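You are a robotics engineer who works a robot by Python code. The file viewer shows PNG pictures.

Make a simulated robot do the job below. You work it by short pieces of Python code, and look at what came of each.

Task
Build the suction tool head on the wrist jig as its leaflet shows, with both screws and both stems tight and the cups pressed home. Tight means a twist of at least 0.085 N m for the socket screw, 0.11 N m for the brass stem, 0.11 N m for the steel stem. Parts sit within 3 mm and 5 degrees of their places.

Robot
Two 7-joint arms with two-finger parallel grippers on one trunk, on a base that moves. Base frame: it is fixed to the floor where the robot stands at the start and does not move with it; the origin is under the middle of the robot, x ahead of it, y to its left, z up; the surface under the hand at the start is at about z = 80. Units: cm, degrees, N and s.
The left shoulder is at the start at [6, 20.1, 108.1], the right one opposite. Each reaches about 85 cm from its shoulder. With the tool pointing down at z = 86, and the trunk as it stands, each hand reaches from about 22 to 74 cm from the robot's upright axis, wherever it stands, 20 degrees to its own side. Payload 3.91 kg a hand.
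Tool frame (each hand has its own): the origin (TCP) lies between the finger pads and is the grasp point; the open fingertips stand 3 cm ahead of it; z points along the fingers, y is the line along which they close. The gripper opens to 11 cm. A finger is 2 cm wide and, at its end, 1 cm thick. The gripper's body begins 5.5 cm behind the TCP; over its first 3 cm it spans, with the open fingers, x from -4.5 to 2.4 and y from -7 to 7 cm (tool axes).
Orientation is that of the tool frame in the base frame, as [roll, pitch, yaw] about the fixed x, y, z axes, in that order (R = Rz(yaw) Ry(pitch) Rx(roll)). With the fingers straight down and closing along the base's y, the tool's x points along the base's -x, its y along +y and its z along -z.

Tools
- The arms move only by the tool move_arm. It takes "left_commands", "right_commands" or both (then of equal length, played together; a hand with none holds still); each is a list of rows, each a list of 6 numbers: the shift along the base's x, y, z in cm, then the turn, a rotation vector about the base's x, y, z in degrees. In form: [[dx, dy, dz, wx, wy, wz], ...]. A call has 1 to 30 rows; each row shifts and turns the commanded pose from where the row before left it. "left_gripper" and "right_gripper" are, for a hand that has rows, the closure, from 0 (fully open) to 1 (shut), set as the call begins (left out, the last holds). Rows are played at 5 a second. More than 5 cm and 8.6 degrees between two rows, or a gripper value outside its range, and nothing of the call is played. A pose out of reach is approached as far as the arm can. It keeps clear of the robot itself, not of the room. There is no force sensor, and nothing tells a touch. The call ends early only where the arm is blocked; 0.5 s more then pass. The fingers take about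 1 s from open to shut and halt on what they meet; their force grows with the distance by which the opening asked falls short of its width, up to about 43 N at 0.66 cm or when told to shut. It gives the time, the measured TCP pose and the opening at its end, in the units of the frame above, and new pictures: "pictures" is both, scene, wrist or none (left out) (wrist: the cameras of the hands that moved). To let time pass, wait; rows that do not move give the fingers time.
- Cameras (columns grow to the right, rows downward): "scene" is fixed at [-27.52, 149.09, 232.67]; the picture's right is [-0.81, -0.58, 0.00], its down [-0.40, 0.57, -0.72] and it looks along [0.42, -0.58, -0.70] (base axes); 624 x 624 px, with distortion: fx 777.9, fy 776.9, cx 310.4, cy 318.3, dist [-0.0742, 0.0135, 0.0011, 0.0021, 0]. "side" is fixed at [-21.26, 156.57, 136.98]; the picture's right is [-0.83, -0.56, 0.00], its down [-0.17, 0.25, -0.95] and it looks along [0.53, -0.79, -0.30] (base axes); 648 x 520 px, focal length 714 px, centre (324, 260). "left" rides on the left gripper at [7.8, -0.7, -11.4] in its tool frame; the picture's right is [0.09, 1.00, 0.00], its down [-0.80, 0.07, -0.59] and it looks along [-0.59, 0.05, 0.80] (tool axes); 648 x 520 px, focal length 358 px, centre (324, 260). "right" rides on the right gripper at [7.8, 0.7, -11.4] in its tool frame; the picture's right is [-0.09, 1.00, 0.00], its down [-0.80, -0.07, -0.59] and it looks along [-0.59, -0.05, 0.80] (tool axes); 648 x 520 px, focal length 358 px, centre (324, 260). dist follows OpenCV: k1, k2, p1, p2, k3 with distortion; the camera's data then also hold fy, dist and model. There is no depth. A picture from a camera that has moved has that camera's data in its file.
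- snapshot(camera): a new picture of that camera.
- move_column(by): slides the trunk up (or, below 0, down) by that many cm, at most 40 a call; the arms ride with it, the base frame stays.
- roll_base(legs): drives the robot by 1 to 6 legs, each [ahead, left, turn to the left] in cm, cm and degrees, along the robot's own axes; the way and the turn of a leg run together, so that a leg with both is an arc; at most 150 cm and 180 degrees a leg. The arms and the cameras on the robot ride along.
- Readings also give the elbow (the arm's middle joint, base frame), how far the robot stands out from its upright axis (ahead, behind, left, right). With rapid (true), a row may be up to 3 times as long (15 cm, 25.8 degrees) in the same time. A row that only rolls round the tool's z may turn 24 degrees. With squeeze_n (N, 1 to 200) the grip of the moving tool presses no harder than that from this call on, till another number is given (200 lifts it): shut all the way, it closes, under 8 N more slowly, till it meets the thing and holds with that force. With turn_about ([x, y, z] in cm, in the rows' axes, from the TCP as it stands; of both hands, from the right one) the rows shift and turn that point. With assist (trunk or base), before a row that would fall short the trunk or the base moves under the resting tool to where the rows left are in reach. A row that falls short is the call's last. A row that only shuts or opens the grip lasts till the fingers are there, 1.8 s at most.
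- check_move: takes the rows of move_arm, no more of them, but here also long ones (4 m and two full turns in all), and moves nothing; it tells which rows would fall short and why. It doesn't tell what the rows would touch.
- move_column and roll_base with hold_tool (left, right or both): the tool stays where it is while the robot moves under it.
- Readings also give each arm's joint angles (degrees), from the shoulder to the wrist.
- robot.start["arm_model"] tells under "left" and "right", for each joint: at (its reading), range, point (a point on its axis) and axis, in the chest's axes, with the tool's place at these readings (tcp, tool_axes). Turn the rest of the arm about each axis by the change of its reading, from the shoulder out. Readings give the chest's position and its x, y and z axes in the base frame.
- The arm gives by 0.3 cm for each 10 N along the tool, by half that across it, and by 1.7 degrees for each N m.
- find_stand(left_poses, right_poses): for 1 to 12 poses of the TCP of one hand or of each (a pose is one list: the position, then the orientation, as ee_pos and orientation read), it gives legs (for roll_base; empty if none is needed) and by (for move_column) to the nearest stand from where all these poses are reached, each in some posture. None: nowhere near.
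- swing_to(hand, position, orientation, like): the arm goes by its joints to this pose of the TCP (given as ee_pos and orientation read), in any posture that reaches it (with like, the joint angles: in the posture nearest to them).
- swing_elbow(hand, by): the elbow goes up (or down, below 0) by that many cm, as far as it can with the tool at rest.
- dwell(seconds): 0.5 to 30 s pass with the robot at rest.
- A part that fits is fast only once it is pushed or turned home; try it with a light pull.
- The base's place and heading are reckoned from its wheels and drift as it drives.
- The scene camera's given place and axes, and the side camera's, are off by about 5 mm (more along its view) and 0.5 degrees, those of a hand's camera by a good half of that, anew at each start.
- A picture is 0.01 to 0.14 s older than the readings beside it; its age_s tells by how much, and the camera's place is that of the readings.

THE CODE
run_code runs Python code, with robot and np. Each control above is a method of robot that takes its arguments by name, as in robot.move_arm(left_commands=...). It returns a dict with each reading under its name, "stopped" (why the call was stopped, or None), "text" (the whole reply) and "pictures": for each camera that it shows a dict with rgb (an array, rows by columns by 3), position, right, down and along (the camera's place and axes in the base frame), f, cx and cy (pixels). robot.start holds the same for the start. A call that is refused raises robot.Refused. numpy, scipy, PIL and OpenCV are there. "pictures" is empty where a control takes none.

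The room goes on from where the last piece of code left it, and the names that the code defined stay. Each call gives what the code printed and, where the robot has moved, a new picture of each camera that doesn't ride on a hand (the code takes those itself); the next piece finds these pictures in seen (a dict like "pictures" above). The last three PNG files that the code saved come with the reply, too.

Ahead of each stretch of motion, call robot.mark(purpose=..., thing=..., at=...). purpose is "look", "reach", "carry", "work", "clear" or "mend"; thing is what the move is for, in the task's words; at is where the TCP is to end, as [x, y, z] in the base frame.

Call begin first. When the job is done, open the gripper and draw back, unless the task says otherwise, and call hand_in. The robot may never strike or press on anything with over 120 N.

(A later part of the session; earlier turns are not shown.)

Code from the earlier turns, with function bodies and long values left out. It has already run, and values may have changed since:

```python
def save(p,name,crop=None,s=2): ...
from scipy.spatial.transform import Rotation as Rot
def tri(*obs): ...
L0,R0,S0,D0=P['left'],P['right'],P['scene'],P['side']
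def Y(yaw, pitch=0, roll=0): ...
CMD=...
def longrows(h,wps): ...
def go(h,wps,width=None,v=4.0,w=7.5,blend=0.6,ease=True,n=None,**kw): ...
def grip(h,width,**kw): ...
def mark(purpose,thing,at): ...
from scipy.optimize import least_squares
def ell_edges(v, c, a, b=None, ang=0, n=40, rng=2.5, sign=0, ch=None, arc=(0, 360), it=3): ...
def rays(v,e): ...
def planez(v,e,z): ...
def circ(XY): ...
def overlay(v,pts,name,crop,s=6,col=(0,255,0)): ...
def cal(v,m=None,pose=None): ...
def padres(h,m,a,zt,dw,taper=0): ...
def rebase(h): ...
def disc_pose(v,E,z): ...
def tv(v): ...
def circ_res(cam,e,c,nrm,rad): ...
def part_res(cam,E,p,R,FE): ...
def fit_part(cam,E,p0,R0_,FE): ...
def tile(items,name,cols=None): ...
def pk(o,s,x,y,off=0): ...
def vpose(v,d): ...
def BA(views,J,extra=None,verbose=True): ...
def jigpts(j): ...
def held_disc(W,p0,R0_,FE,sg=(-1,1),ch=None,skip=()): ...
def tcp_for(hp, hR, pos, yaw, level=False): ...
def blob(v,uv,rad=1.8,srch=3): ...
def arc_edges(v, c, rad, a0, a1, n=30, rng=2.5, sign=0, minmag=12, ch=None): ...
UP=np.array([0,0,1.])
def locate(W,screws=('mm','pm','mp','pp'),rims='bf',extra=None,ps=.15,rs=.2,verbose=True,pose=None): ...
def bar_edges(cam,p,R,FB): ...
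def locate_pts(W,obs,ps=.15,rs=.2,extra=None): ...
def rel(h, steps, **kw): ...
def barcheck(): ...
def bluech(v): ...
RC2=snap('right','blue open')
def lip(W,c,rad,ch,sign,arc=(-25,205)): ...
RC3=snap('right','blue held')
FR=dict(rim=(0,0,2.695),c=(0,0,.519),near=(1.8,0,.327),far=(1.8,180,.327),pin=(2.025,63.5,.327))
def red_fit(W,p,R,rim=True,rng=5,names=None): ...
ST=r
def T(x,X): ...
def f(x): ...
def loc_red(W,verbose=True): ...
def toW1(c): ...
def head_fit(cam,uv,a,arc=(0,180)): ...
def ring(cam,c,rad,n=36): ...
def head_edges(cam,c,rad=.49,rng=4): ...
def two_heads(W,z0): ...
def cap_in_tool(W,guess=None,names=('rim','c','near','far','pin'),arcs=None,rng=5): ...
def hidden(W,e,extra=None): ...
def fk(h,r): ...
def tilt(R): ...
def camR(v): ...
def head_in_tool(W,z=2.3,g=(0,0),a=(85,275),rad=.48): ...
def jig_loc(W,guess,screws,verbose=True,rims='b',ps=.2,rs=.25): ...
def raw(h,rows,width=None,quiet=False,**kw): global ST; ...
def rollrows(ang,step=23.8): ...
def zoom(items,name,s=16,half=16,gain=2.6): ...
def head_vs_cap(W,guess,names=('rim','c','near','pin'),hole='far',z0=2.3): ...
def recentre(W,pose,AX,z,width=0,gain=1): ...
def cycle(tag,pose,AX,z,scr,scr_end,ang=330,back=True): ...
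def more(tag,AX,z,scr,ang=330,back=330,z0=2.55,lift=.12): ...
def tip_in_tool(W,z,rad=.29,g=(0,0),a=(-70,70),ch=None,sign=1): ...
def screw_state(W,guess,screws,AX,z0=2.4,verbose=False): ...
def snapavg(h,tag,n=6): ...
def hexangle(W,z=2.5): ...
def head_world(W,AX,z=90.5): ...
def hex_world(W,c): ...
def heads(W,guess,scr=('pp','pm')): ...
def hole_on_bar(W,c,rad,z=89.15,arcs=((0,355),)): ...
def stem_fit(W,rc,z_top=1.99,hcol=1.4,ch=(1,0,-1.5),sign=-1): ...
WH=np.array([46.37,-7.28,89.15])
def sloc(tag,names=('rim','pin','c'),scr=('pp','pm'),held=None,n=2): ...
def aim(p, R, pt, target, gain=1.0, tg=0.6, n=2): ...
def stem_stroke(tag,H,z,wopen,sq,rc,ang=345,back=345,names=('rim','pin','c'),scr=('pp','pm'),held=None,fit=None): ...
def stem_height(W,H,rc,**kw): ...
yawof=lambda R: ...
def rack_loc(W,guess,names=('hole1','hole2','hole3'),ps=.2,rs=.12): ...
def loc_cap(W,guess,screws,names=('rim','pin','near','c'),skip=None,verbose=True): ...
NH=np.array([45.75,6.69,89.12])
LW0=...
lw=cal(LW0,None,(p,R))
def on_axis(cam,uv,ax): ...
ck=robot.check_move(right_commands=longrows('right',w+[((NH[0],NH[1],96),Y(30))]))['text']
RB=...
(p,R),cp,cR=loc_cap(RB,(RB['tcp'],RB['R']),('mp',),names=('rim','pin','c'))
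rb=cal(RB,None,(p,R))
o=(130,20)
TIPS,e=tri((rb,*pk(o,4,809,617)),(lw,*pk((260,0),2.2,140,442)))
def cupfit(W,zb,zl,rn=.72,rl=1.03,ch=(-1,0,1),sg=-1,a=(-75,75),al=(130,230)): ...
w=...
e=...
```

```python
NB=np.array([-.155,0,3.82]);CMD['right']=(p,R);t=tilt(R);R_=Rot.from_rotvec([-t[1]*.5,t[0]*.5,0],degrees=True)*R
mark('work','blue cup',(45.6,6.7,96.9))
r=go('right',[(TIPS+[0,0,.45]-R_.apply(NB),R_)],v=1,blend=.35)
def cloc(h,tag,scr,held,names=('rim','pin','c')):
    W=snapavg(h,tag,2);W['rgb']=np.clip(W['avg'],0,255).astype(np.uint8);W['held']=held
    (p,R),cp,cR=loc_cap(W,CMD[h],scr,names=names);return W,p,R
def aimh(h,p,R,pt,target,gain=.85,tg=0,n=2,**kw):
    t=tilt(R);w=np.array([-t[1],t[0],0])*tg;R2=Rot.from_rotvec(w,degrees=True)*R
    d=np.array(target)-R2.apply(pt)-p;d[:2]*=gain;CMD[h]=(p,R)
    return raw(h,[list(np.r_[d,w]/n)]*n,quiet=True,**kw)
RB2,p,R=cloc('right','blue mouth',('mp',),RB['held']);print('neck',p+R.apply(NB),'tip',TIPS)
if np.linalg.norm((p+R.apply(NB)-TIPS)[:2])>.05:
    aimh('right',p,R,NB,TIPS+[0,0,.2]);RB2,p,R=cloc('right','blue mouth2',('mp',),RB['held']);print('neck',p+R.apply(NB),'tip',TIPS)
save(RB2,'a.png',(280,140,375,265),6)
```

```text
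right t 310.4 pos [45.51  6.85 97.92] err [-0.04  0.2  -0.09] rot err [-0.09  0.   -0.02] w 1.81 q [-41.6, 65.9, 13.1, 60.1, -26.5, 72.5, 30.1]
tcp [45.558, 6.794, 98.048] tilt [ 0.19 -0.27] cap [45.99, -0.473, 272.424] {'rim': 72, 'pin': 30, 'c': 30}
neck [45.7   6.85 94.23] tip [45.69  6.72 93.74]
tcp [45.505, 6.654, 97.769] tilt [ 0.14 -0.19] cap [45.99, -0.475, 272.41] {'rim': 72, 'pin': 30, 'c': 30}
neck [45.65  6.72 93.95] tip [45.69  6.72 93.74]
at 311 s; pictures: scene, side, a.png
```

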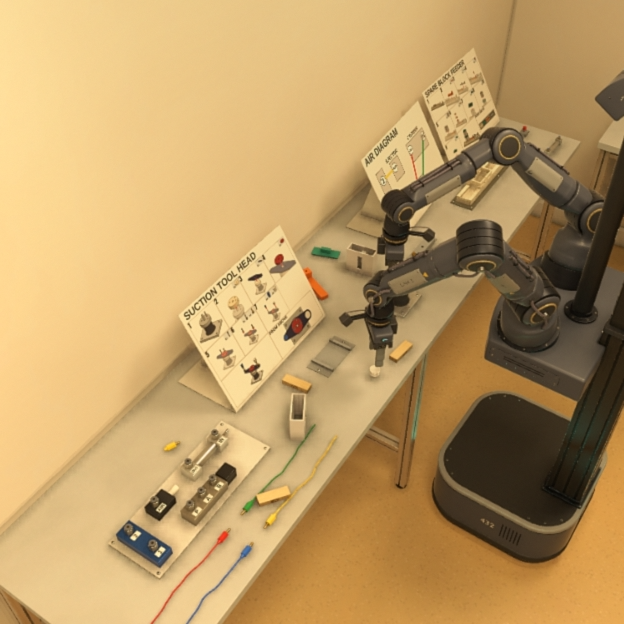

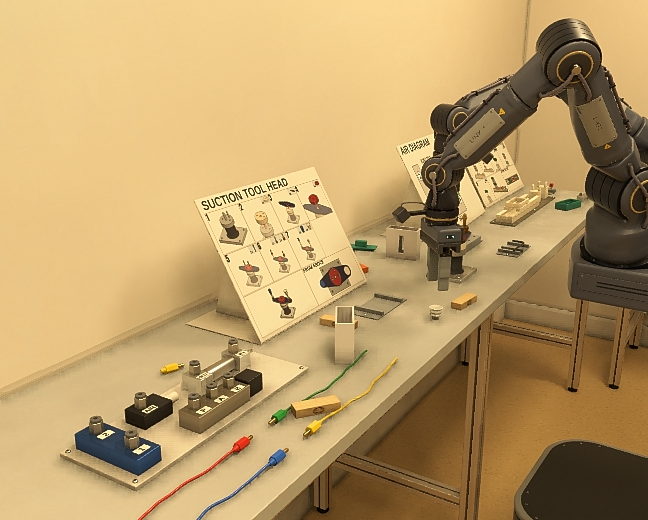

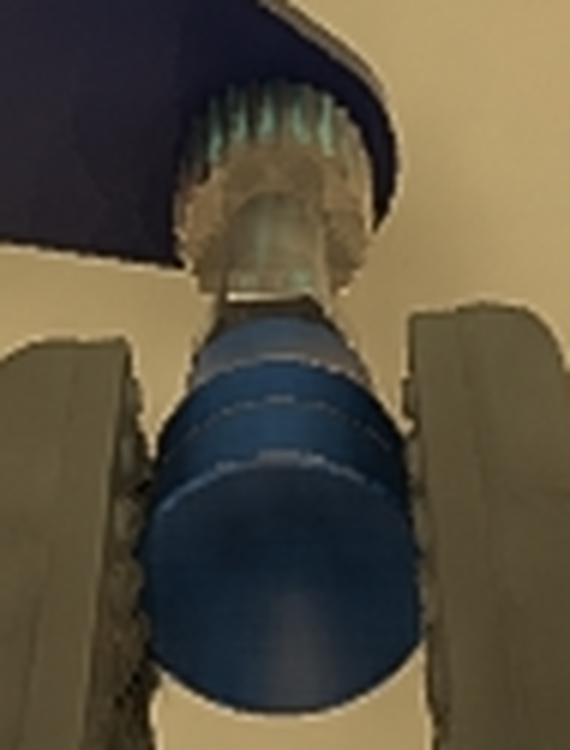

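```python
aimh('right',p,R,NB,np.r_[TIPS[:2],93.09-.35],n=4,squeeze_n=40)
RB3,p,R=cloc('right','blue press1',('mp',),RB['held']);print('neck',p+R.apply(NB),ST['right_width'],'cmd z',CMD['right'][0][2]);cupfit(RB3,3.82,1.2,a=(-60,60));cupfit(RB2,3.82,1.2,a=(-60,60))
tile([(w,(280,140,375,265),6) for w in(RB2,RB3)],'a.png')
```

```text
tcp [45.579, 6.653, 96.892] tilt [ 0.2  -0.13] cap [45.991, -0.476, 272.39] {'rim': 72, 'pin': 30, 'c': 30}
neck [45.73  6.72 93.07] 1.82 cmd z 96.55990232160886
blue press1 zb 3.82 neck [-0.14  0.    0.72] 0.09 zl 1.2 lip [-0.15 -0.    1.02] 0.13
blue mouth2 zb 3.82 neck [-0.14 -0.01  0.75] 0.37 zl 1.2 lip [-0.15 -0.    1.03] 0.12
at 312 s; pictures: scene, side, a.png
```

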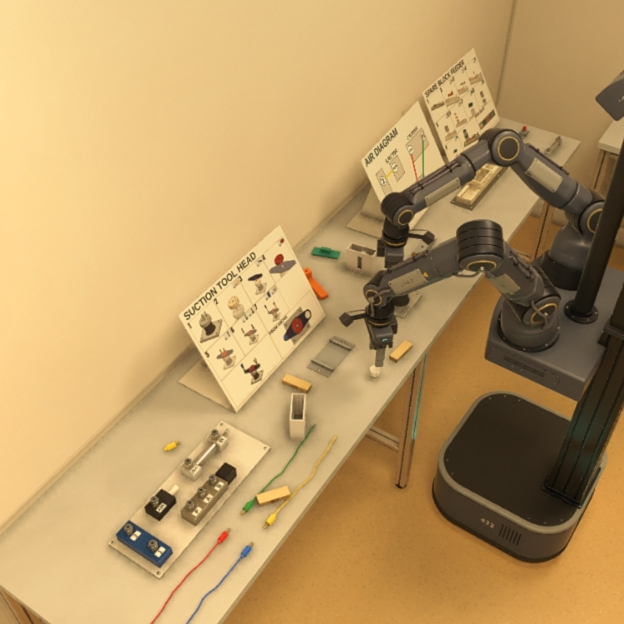

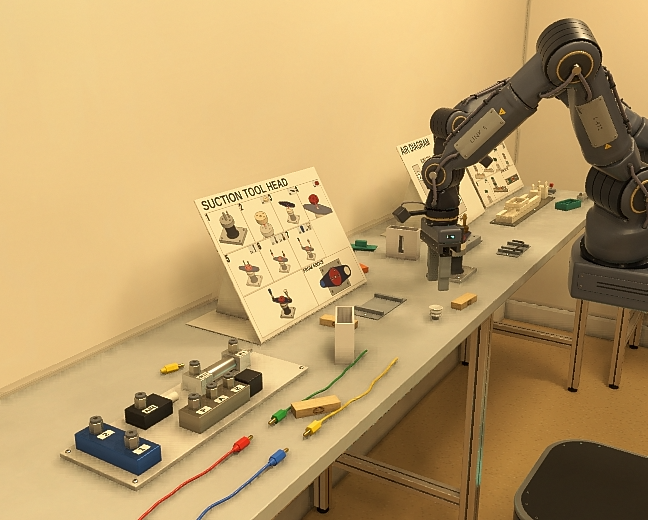

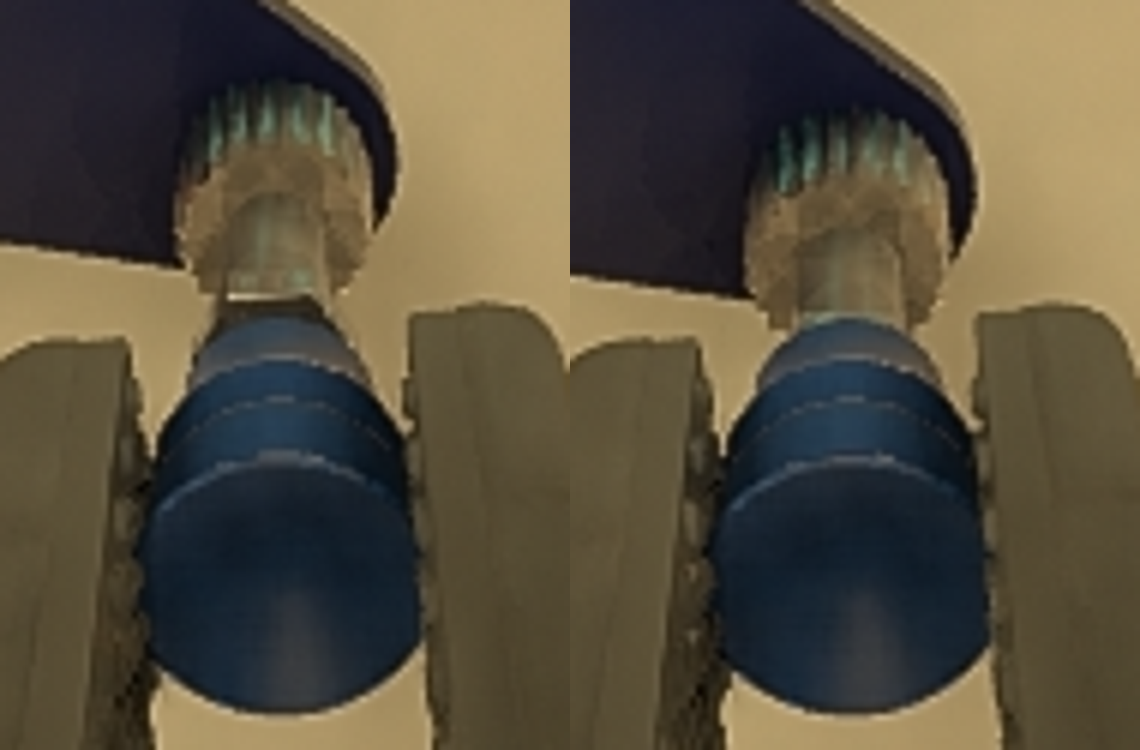

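```python
z3=p[2]
raw('right',[[0,0,-.25,0,0,0]]*2,quiet=True)
RB4,p,R=cloc('right','blue press2',('mp',),RB['held']);print('neck',p+R.apply(NB),'cmd z',CMD['right'][0][2]);cupfit(RB4,3.82,1.2,a=(-60,60));z4=p[2]
d=z4+.2-CMD['right'][0][2]
raw('right',[[0,0,d/3,0,0,0]]*3,quiet=True)
RB5,p,R=cloc('right','blue pull',('mp',),RB['held']);print('neck',p+R.apply(NB),'cmd z',CMD['right'][0][2],'rise',p[2]-z4);cupfit(RB5,3.82,1.2,a=(-60,60))
```

```text
tcp [45.565, 6.641, 96.896] tilt [ 0.24 -0.02] cap [45.988, -0.478, 272.401] {'rim': 72, 'pin': 30, 'c': 30}
neck [45.72  6.72 93.08] cmd z 96.05990232160886
blue press2 zb 3.82 neck [-0.14  0.    0.73] 0.08 zl 1.2 lip [-0.15 -0.    1.03] 0.13
tcp [45.58, 6.667, 96.911] tilt [ 0.02 -0.29] cap [45.989, -0.476, 272.382] {'rim': 72, 'pin': 30, 'c': 30}
neck [45.71  6.73 93.09] cmd z 97.09620596256264 rise 0.01475512082740238
blue pull zb 3.82 neck [-0.13  0.    0.72] 0.08 zl 1.2 lip [-0.15 -0.    1.03] 0.13
at 314 s; pictures: scene, side
```

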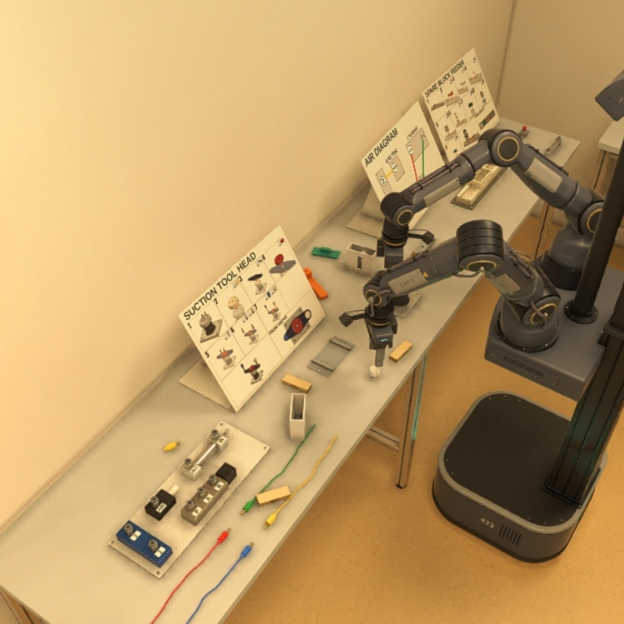

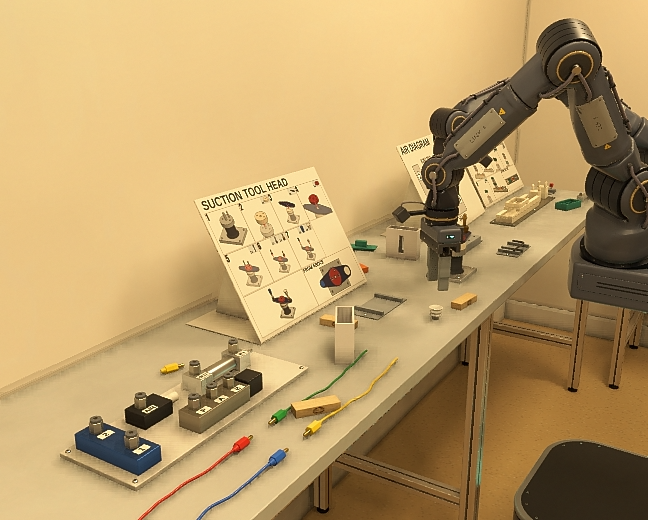

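```python
mark('clear','blue cup',(39,-30,104))
grip('right',5,quiet=True)
c0=CMD['right'][0]
r=go('right',[(c0+[0,-.3,4.5],Y(30)),((42,-12,104),Y(22)),((39,-30,104),Y(12))],blend=.5)
RE=snapavg('right','parked',3)
LW=snapavg('left','white pre',3);LW['rgb']=np.clip(LW['avg'],0,255).astype(np.uint8);lw2=cal(LW)
El=ell_edges(lw2,pk((260,100),4,1119-853,268),24.8,23.8,sign=-1,ch=(0,0,1.5),arc=(-30,210),it=2)
for z in(82.3,82.6):x_,sd=circ(planez(lw2,El,z));print(z,x_.round(3),sd.round(3),len(El))
tile([(RB,(0,0,160,130),4),(RE,(440,130,648,330),3.4)],'a.png');tile([(D0,(420,297,452,327),20)],'b.png')
```

```text
right t 317.8 pos [ 39.   -29.85 104.02] err [0.   0.15 0.02] rot err [ 0.15  0.24 -0.4 ] w 5.03 q [-11.5, 13.3, 5.4, 113.4, -23.1, 61.6, 17.5]
82.3 [36.87 28.02  1.45] 0.011 40
82.6 [36.95 28.11  1.42] 0.011 40
at 318 s; pictures: scene, side, a.png, b.png
```

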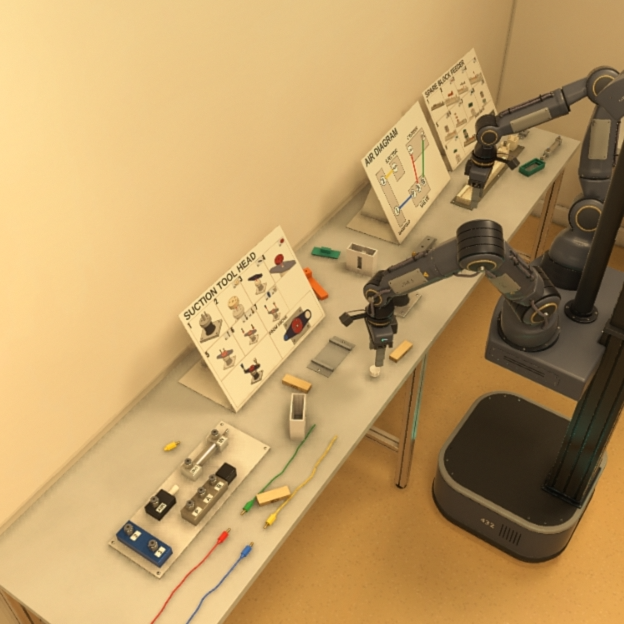

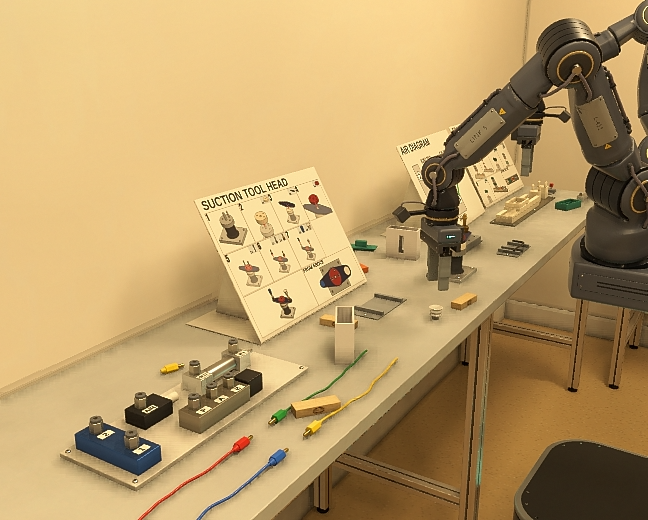

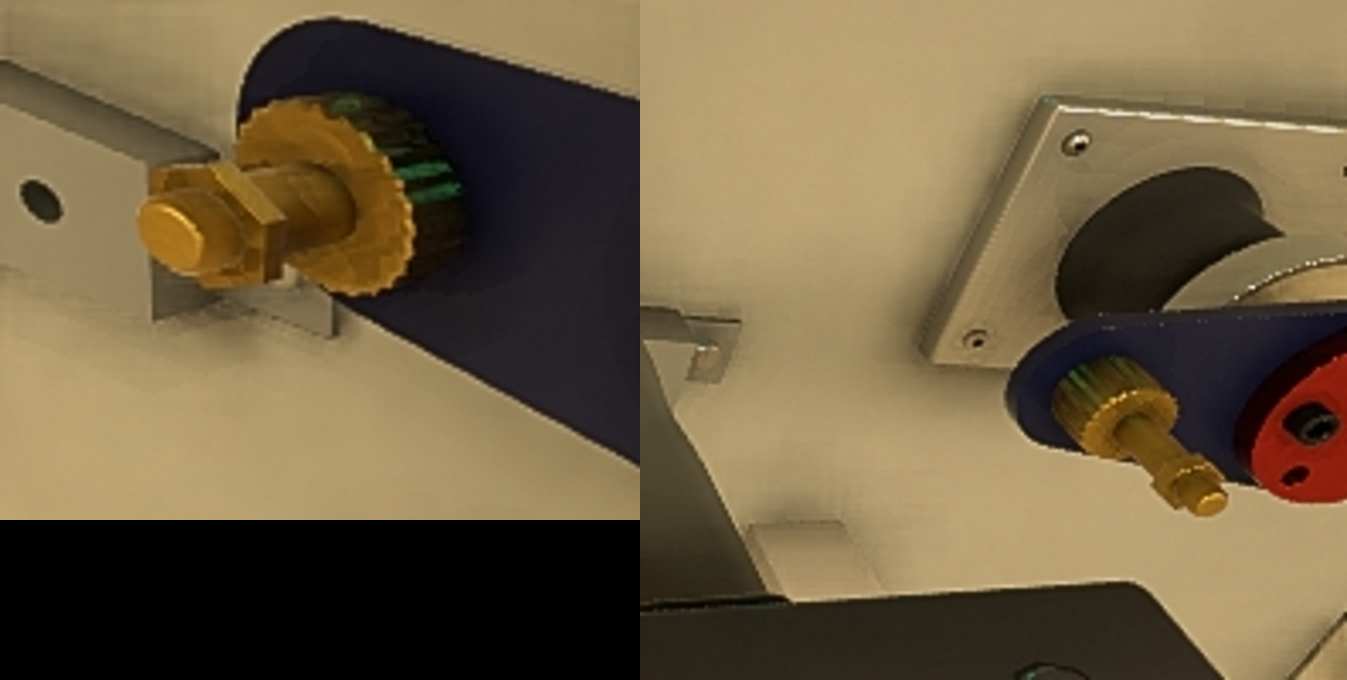

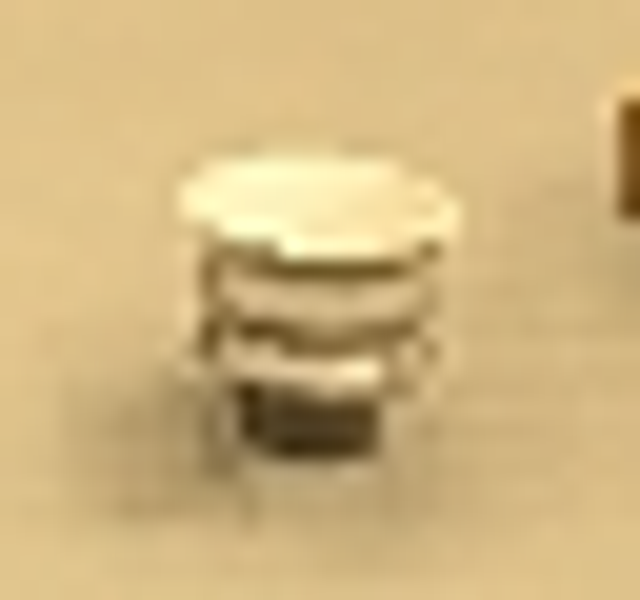

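```python
RE['rgb']=np.clip(RE['avg'],0,255).astype(np.uint8);re_=cal(RE,None,locate(RE,('mm','pm'),rims='bf',rs=.15))
TIPB,e=tri((rb,*pk((0,0),4,171,235)),(lw,*pk((260,0),2.2,707,539)),(re_,*pk((440,130),3.4,1210,503,640)));print('brass tip',TIPB,e)
rebase('left')
mark('reach','white cup',(36.94,28.1,83.85))
r=go('left',[((36.94,28.1,87),Y(225)),((36.94,28.1,83.85),Y(225))],v=2.5,blend=.45)
LW2=snapavg('left','white open',3);LW2['rgb']=np.clip(LW2['avg'],0,255).astype(np.uint8)
ct=tv(LW2);overlay(LW2,[ring(ct,[0,0,1.25],1.43),ring(ct,[0,0,3.85],.74)],'a.png',(265,160,385,280),7)
```

```text
locate d [-0.037, -0.145, 0.089, -0.025, 0.092, -0.05] screw res [-0.7 -0.6 -0.3 -0.5] n 30 23 rms 0.6
brass tip [46.28 -7.24 93.69] [0.05 0.05 0.03]
left t 319.3 pos [37.01 28.14 83.77] err [ 0.07  0.04 -0.08] rot err [ 0.    0.28 -0.  ] w 5.17 q [54.0, 33.1, 22.5, 111.9, -52.5, 36.6, -127.7]
at 319 s; pictures: scene, side, a.png
```

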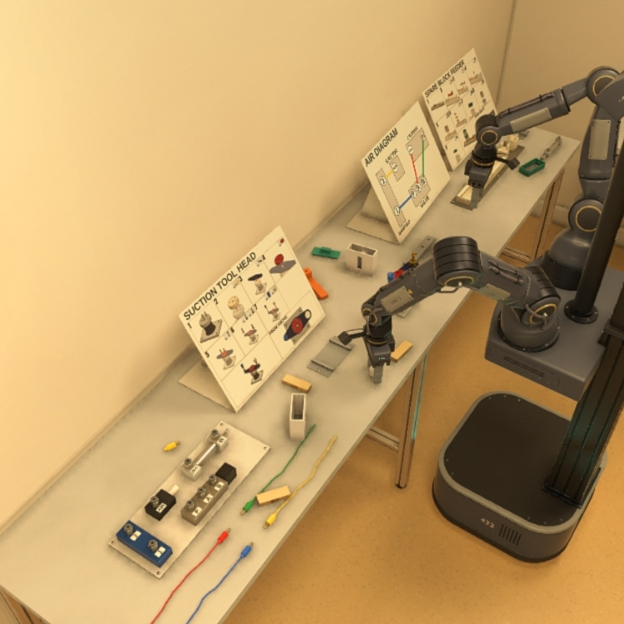

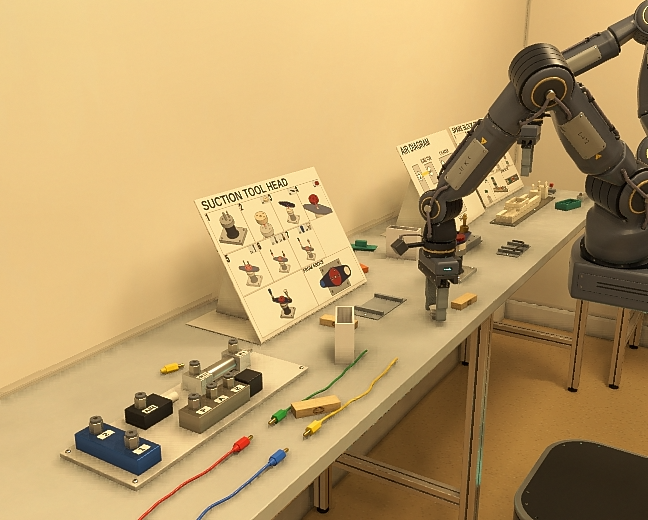

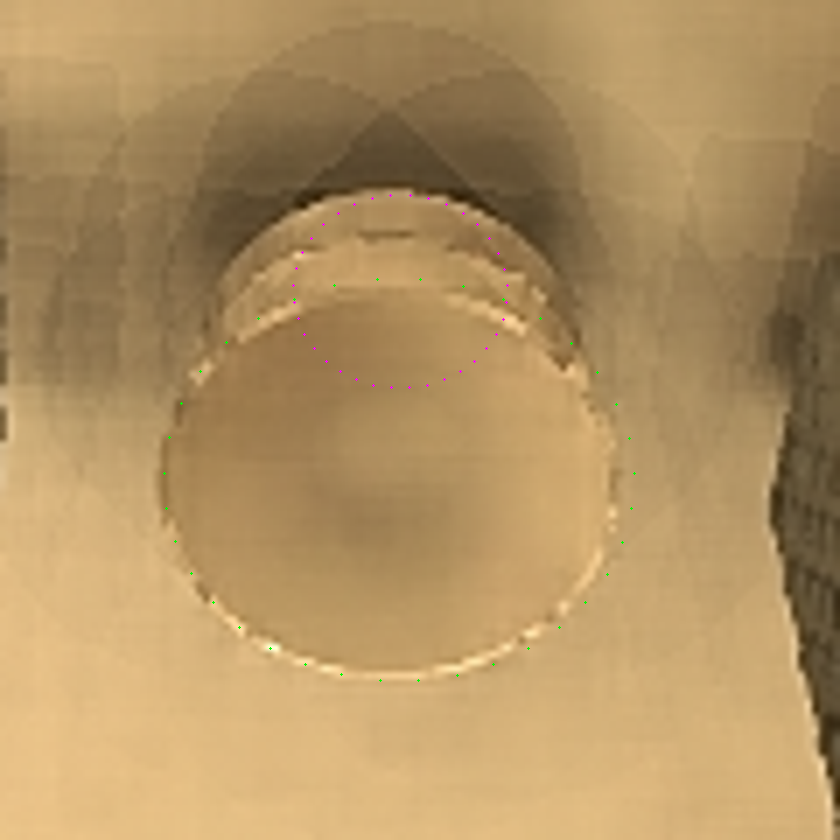

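```python
r=grip('left',0,squeeze_n=25)
LW3=snapavg('left','white held',3);LW3['rgb']=np.clip(LW3['avg'],0,255).astype(np.uint8)
if 2.2<r['left_width']<2.9:
    mark('carry','white cup',(TIPB[0],TIPB[1],96.7))
    c0=CMD['left'][0]
    r=go('left',[(c0+[.5,-2,9],Y(225)),((41,13,102.5),Y(222)),((45.5,-4,102.2),Y(218)),((TIPB[0],TIPB[1],101),Y(218))],blend=.5)
LW4=snapavg('left','white hover',3);LW4['rgb']=np.clip(LW4['avg'],0,255).astype(np.uint8)
RE2=snapavg('right','watch white',3);RE2['rgb']=np.clip(RE2['avg'],0,255).astype(np.uint8)
tile([(LW4,(130,0,400,290),3.3),(RE2,(520,200,648,400),3.8)],'a.png')
```

```text
left t 321.0 pos [37.02 28.14 83.81] err [ 0.08  0.04 -0.04] rot err [ 0.    0.28 -0.  ] w 2.49 q [54.0, 33.0, 22.5, 111.9, -52.4, 36.7, -127.7]
left t 324.7 pos [ 46.28  -7.21 101.03] err [-0.    0.03  0.03] rot err [0.13 0.48 0.2 ] w 2.5 q [3.2, 39.6, 39.4, 96.7, -43.9, 70.5, -87.3]
at 325 s; pictures: scene, side, a.png
```

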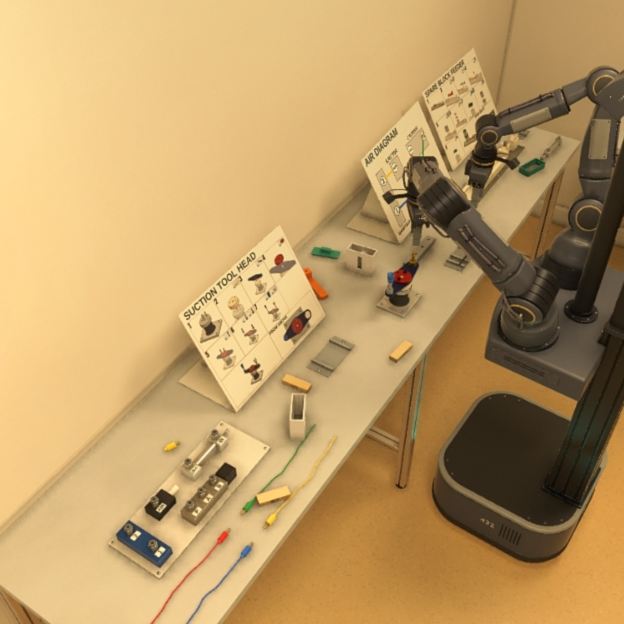

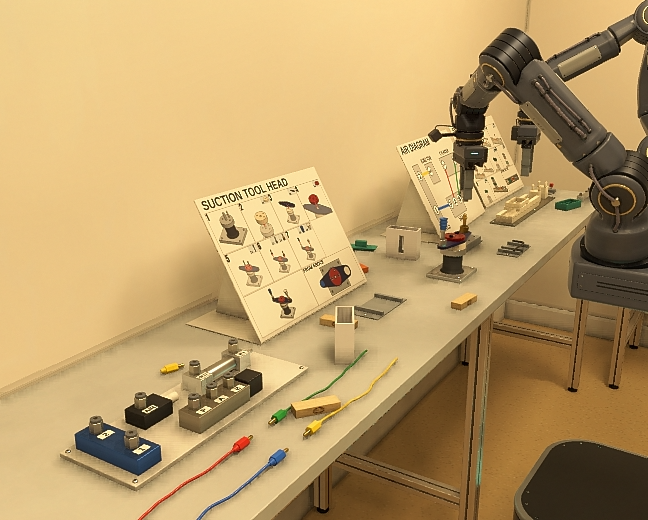

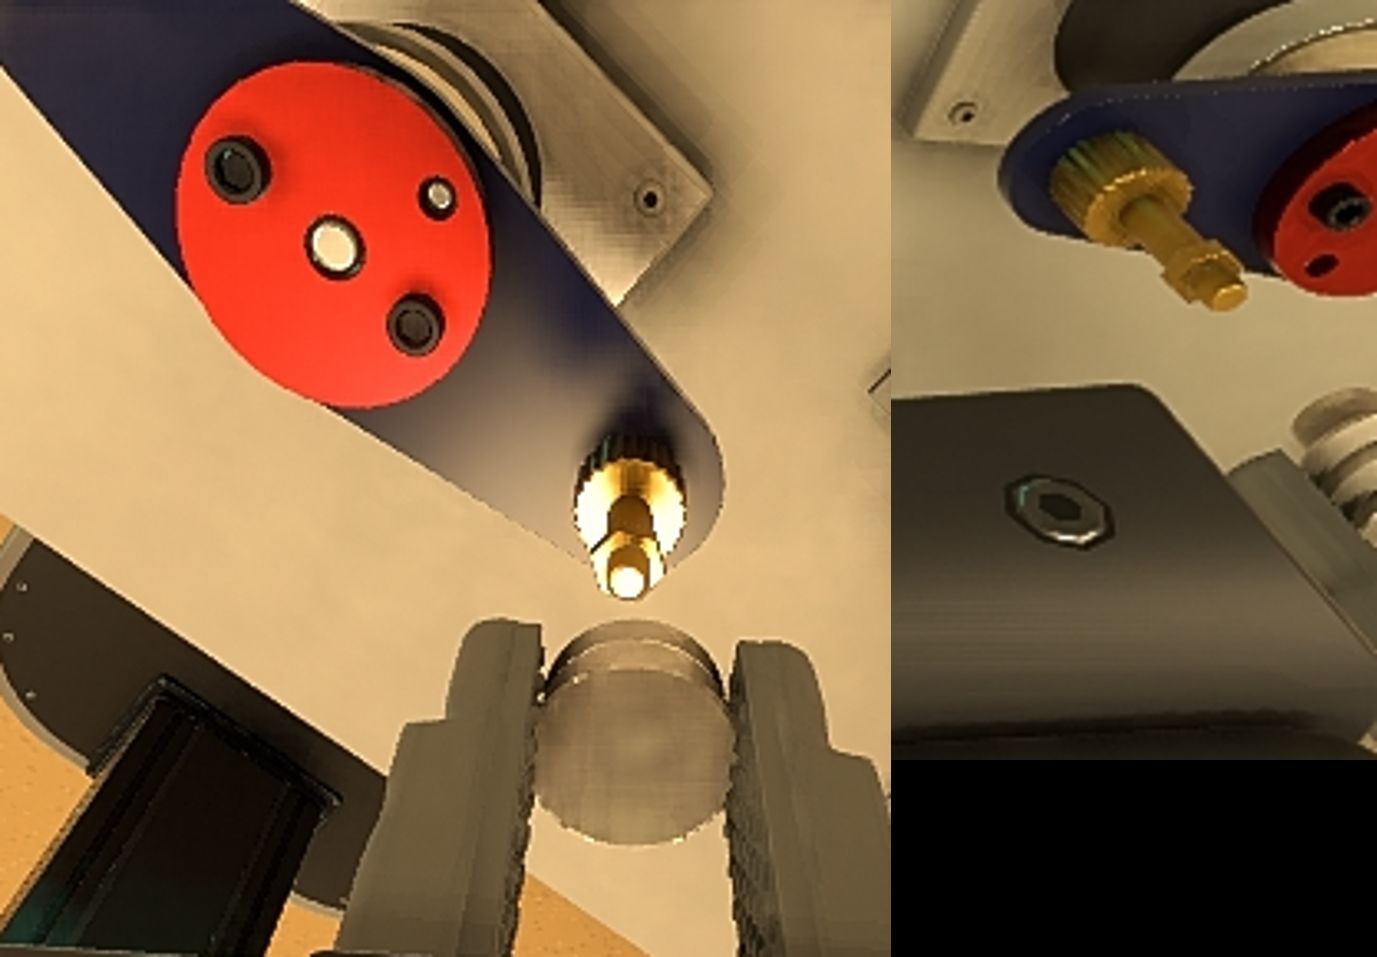

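```python
HW=[(0,0,.9,3.9,1.5)];LW4['held']=HW
(p,R),cp,cR=loc_cap(LW4,(LW4['tcp'],LW4['R']),('pm',),names=('rim','pin','c'));l4=cal(LW4,None,(p,R))
TIPB,e=tri((l4,*pk((130,0),3.3,626,581)),(rb,*pk((0,0),4,171,235)),(lw,*pk((260,0),2.2,707,539)),(re_,*pk((440,130),3.4,1210,503,640)));print('brass tip',TIPB,e,'along this view',planez(l4,[pk((130,0),3.3,626,581)],TIPB[2]))
ct=tv(LW4)
for W in(LW3,LW4):
    c=np.zeros(2)
    for it in range(2):
        e=arc_edges(tv(W),np.r_[c,1.2],1.4,130,230,n=30,rng=3,sign=0,minmag=3)
        s=least_squares(lambda x:circ_res(tv(W),e,np.r_[x,1.2],UP,1.41),c,loss='soft_l1',f_scale=.2);c=s.x
    print(W['tag'],c.round(3),np.std(s.fun).round(2),len(e))
NW=np.array([c[0],0,3.8])
overlay(RE2,[ring(re_,p+R.apply(NW),.74),ring(re_,TIPB,.3)],'a.png',(588,262,648,342),11)
```

```text
tcp [46.468, -7.28, 100.947] tilt [-0.42 -0.02] cap [45.99, -0.474, 272.385] {'rim': 72, 'pin': 30, 'c': 30}
brass tip [46.27 -7.24 93.7 ] [0.04 0.04 0.07 0.03] along this view [[46.23 -7.25 93.7 ]]
white held [0.08 0.  ] 0.29 30
white hover [ 0.07 -0.  ] 0.44 30
at 325 s; pictures: a.png
```

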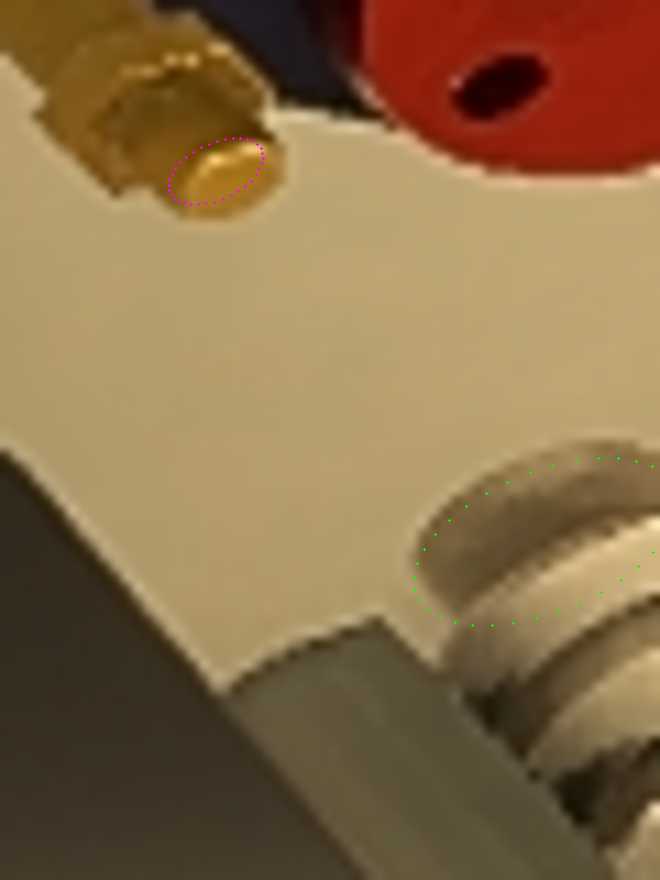

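```python
TIPB=np.array([46.25,-7.24,93.70]);NW=np.array([.06,0,3.82])
CMD['left']=(p,R);t=tilt(R);R_=Rot.from_rotvec([-t[1]*.6,t[0]*.6,0],degrees=True)*R
mark('work','white cup',(46.2,-7.25,96.8))
r=go('left',[(TIPB+[0,0,.55]-R_.apply(NW),R_)],v=1,blend=.35)
LW5,p,R=cloc('left','white mouth',('pm',),HW);print('neck',p+R.apply(NW),'tip',TIPB)
RE3=snapavg('right','watch white',3);RE3['rgb']=np.clip(RE3['avg'],0,255).astype(np.uint8)
# aim the resting right camera at the barb as it is seen now
re3=cal(RE3,None,locate(RE3,('mm','pm'),rims='bf',rs=.15))
overlay(RE3,[ring(re3,p+R.apply(NW),.78),ring(re3,TIPB,.3),ring(re3,TIPB-[0,0,.7],.8)],'a.png',(580,245,648,325),11)
```

```text
left t 326.2 pos [46.16 -7.18 98.26] err [-0.05  0.1   0.19] rot err [ 0.11 -0.47 -0.02] w 2.5 q [3.4, 41.5, 37.6, 99.6, -46.7, 65.9, -85.3]
tcp [46.227, -7.195, 98.104] tilt [ 0.27 -0.07] cap [45.986, -0.476, 272.366] {'rim': 72, 'pin': 30, 'c': 30}
neck [46.29 -7.16 94.28] tip [46.25 -7.24 93.7 ]
locate d [0.035, -0.203, 0.091, -0.035, 0.06, -0.121] screw res [-0.4 -0.6 -0.3 -0.6] n 30 23 rms 0.59
at 326 s; pictures: scene, side, a.png
```

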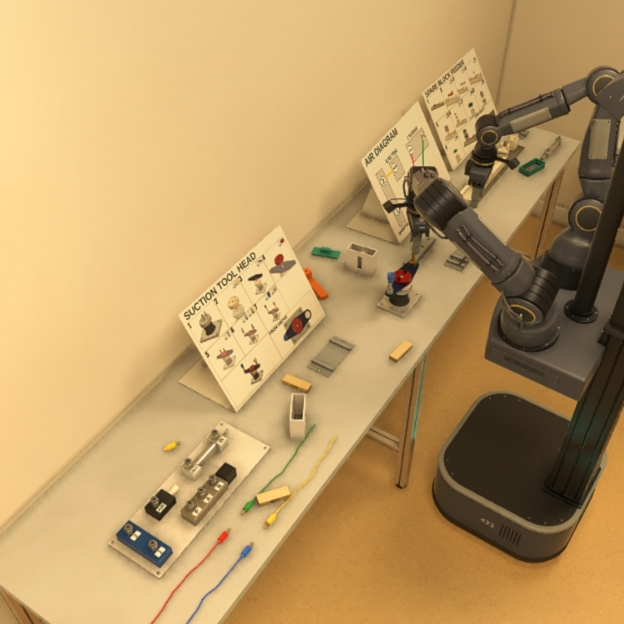

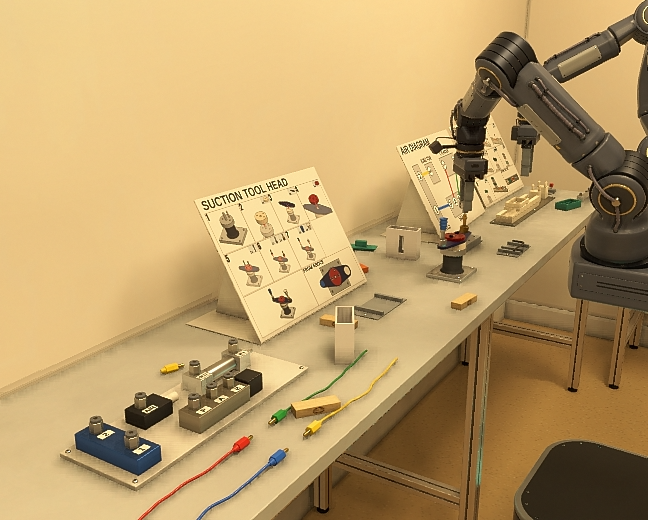

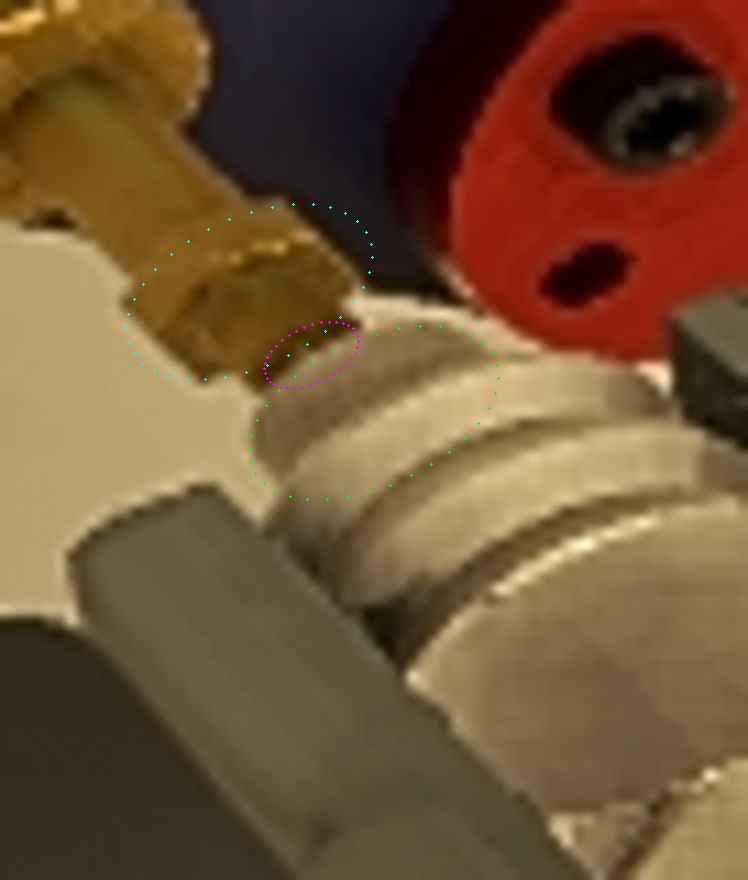

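```python
aimh('left',p,R,NW,TIPB+[0,0,.22],gain=.8)
LW6,p,R=cloc('left','white mouth2',('pm',),HW);print('neck',p+R.apply(NW),'tip',TIPB)
if np.linalg.norm((p+R.apply(NW)-TIPB)[:2])<.07:
    aimh('left',p,R,NW,np.r_[TIPB[:2],93.05-.35],n=4,squeeze_n=40)
    LW7,p,R=cloc('left','white press1',('pm',),HW);print('neck',p+R.apply(NW),ST['left_width'],'cmd z',CMD['left'][0][2])
    RE4=snapavg('right','watch white',3);RE4['rgb']=np.clip(RE4['avg'],0,255).astype(np.uint8)
    tile([(LW6,(275,150,375,270),4),(LW7,(275,150,375,270),4),(RE4,(570,235,648,315),7)],'a.png')
```

```text
tcp [46.043, -7.299, 97.842] tilt [ 0.27 -0.03] cap [45.985, -0.474, 272.363] {'rim': 72, 'pin': 30, 'c': 30}
neck [46.11 -7.26 94.02] tip [46.25 -7.24 93.7 ]
at 327 s; pictures: scene, side
```

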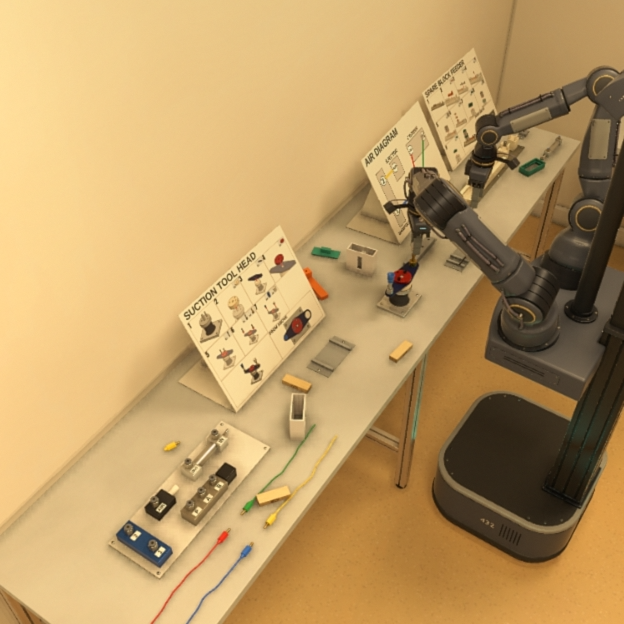

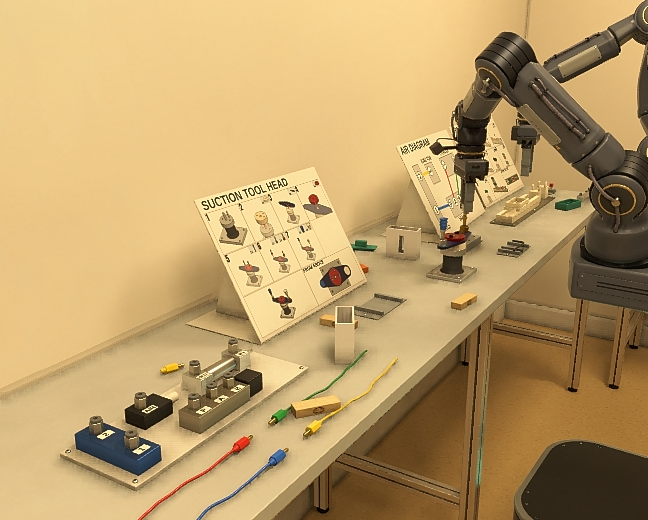

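```python
aimh('left',p,R,NW,TIPB+[0,0,.12],gain=.75)
LW6,p,R=cloc('left','white mouth3',('pm',),HW);print('neck',p+R.apply(NW),'tip',TIPB)
if np.linalg.norm((p+R.apply(NW)-TIPB)[:2])<.08:
    aimh('left',p,R,NW,np.r_[TIPB[:2],93.05-.35],gain=.6,n=4,squeeze_n=40)
    LW7,p,R=cloc('left','white press1',('pm',),HW);print('neck',p+R.apply(NW),ST['left_width'],'cmd z',CMD['left'][0][2])
    RE4=snapavg('right','watch white',3);RE4['rgb']=np.clip(RE4['avg'],0,255).astype(np.uint8)
    tile([(LW6,(275,150,375,270),4),(LW7,(275,150,375,270),4),(RE4,(570,235,648,315),7)],'a.png')
```

```text
tcp [46.158, -7.304, 97.696] tilt [ 0.29 -0.09] cap [45.988, -0.476, 272.372] {'rim': 72, 'pin': 30, 'c': 30}
neck [46.22 -7.27 93.88] tip [46.25 -7.24 93.7 ]
tcp [46.261, -7.239, 97.005] tilt [ 0.49 -0.04] cap [45.982, -0.479, 272.374] {'rim': 72, 'pin': 30, 'c': 30}
neck [46.34 -7.2  93.19] 2.5 cmd z 96.51976383202667
at 329 s; pictures: scene, side, a.png
```

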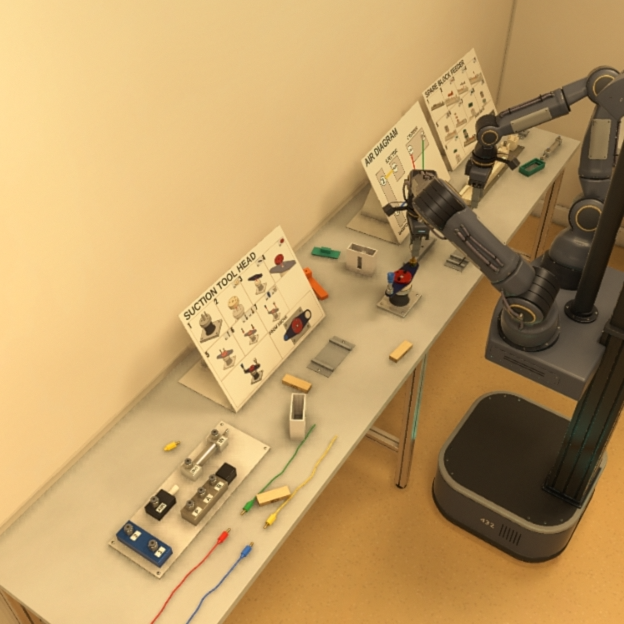

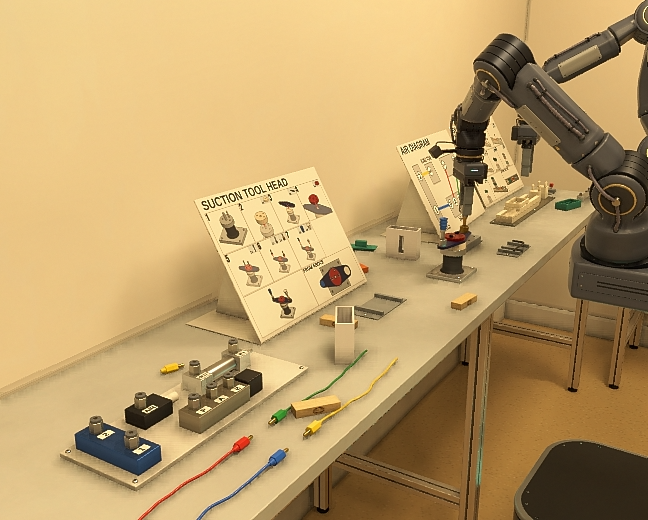

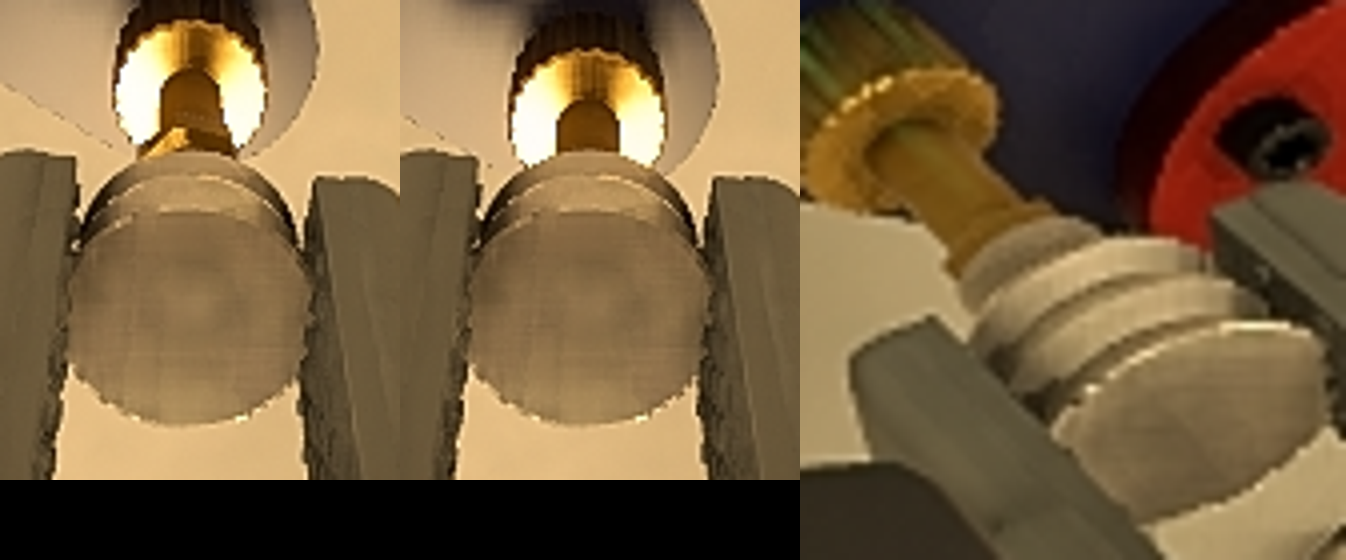

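```python
print(CMD['left'])
W,p,R=cloc('left','w0',('pm',),HW); print(p, p+R.apply(NW))
p0=p.copy()
mark('work','white cup',[46.26,-7.24,96.9])
r=raw('left',[[0,0,-.25,0,0,0]]*2)
W,p,R=cloc('left','w1',('pm',),HW); print(p, p+R.apply(NW), CMD['left'][0])
```

```text
(array([46.17, -7.28, 96.52]), Rotation.from_matrix(array([[ 0.79,  0.62,  0.01],
                            [ 0.62, -0.79, -0.  ],
                            [ 0.  ,  0.  , -1.  ]])))
tcp [46.261, -7.239, 97.005] tilt [ 0.49 -0.04] cap [45.982, -0.479, 272.37] {'rim': 72, 'pin': 30, 'c': 30}
[46.26 -7.24 97.01] [46.34 -7.2  93.19]
left t 329.3 pos [46.19 -7.25 96.9 ] err [0.02 0.03 0.88] rot err [ 0.36 -0.38  0.05] w 2.5 q [3.1, 42.7, 36.6, 99.9, -48.0, 64.4, -84.5]
tcp [46.254, -7.251, 97.006] tilt [0.59 0.07] cap [45.984, -0.478, 272.365] {'rim': 72, 'pin': 30, 'c': 30}
[46.25 -7.25 97.01] [46.34 -7.21 93.19] [46.17 -7.28 96.02]
at 329 s; pictures: scene, side
```

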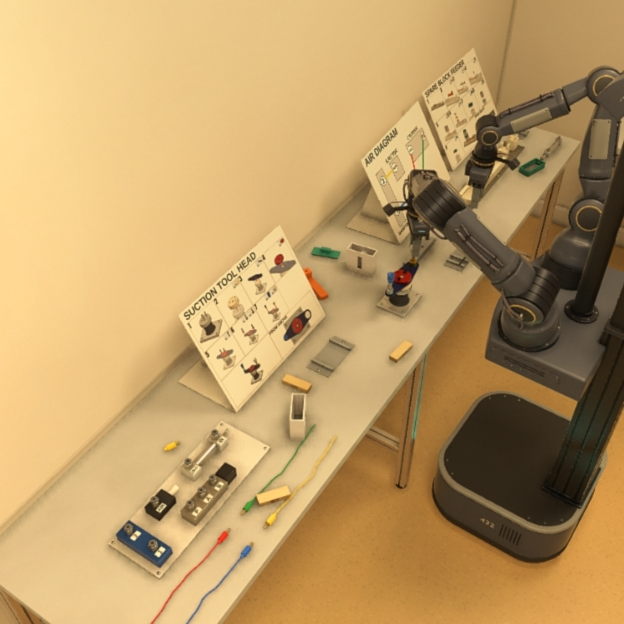

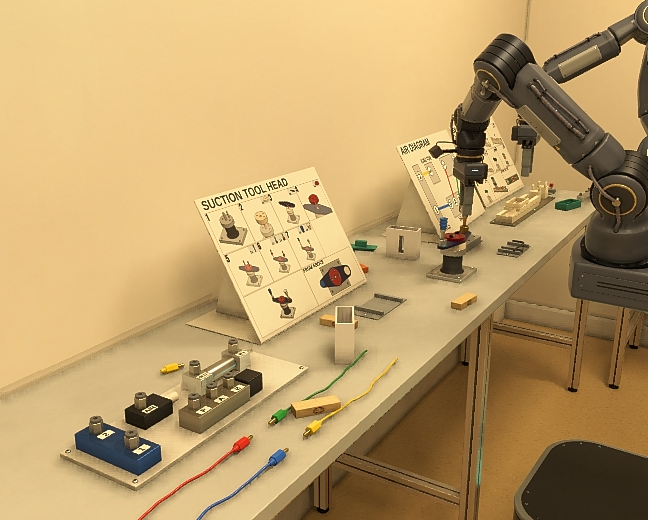

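```python
import inspect
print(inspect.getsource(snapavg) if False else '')
s=robot.snapshot(camera='right')
v=s['pictures']['right'] if 'pictures' in s else s
print(v.keys())
P=np.array([46.25,-7.24,93.2])-np.array(v['position'])
u=v['cx']+v['f']*P@np.array(v['right'])/(P@np.array(v['along'])); w=v['cy']+v['f']*P@np.array(v['down'])/(P@np.array(v['along']))
print(u,w)
acc=[v['rgb'].astype(float)]
for i in range(7):
    s=robot.snapshot(camera='right'); acc.append(s['pictures']['right']['rgb'].astype(float))
im=np.mean(acc,0).astype(np.uint8)
from PIL import Image
import cv2
u,w=int(u),int(w)
x0,x1,y0,y1=max(0,u-70),min(648,u+70),max(0,w-70),min(520,w+70)
Image.fromarray(cv2.resize(im[y0:y1,x0:x1],None,fx=6,fy=6,interpolation=cv2.INTER_CUBIC)).save('a.png')
Image.fromarray(im).save('b.png')
```

```text
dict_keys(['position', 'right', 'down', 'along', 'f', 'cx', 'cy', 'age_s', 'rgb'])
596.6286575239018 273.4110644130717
at 329 s; pictures: a.png, b.png
```

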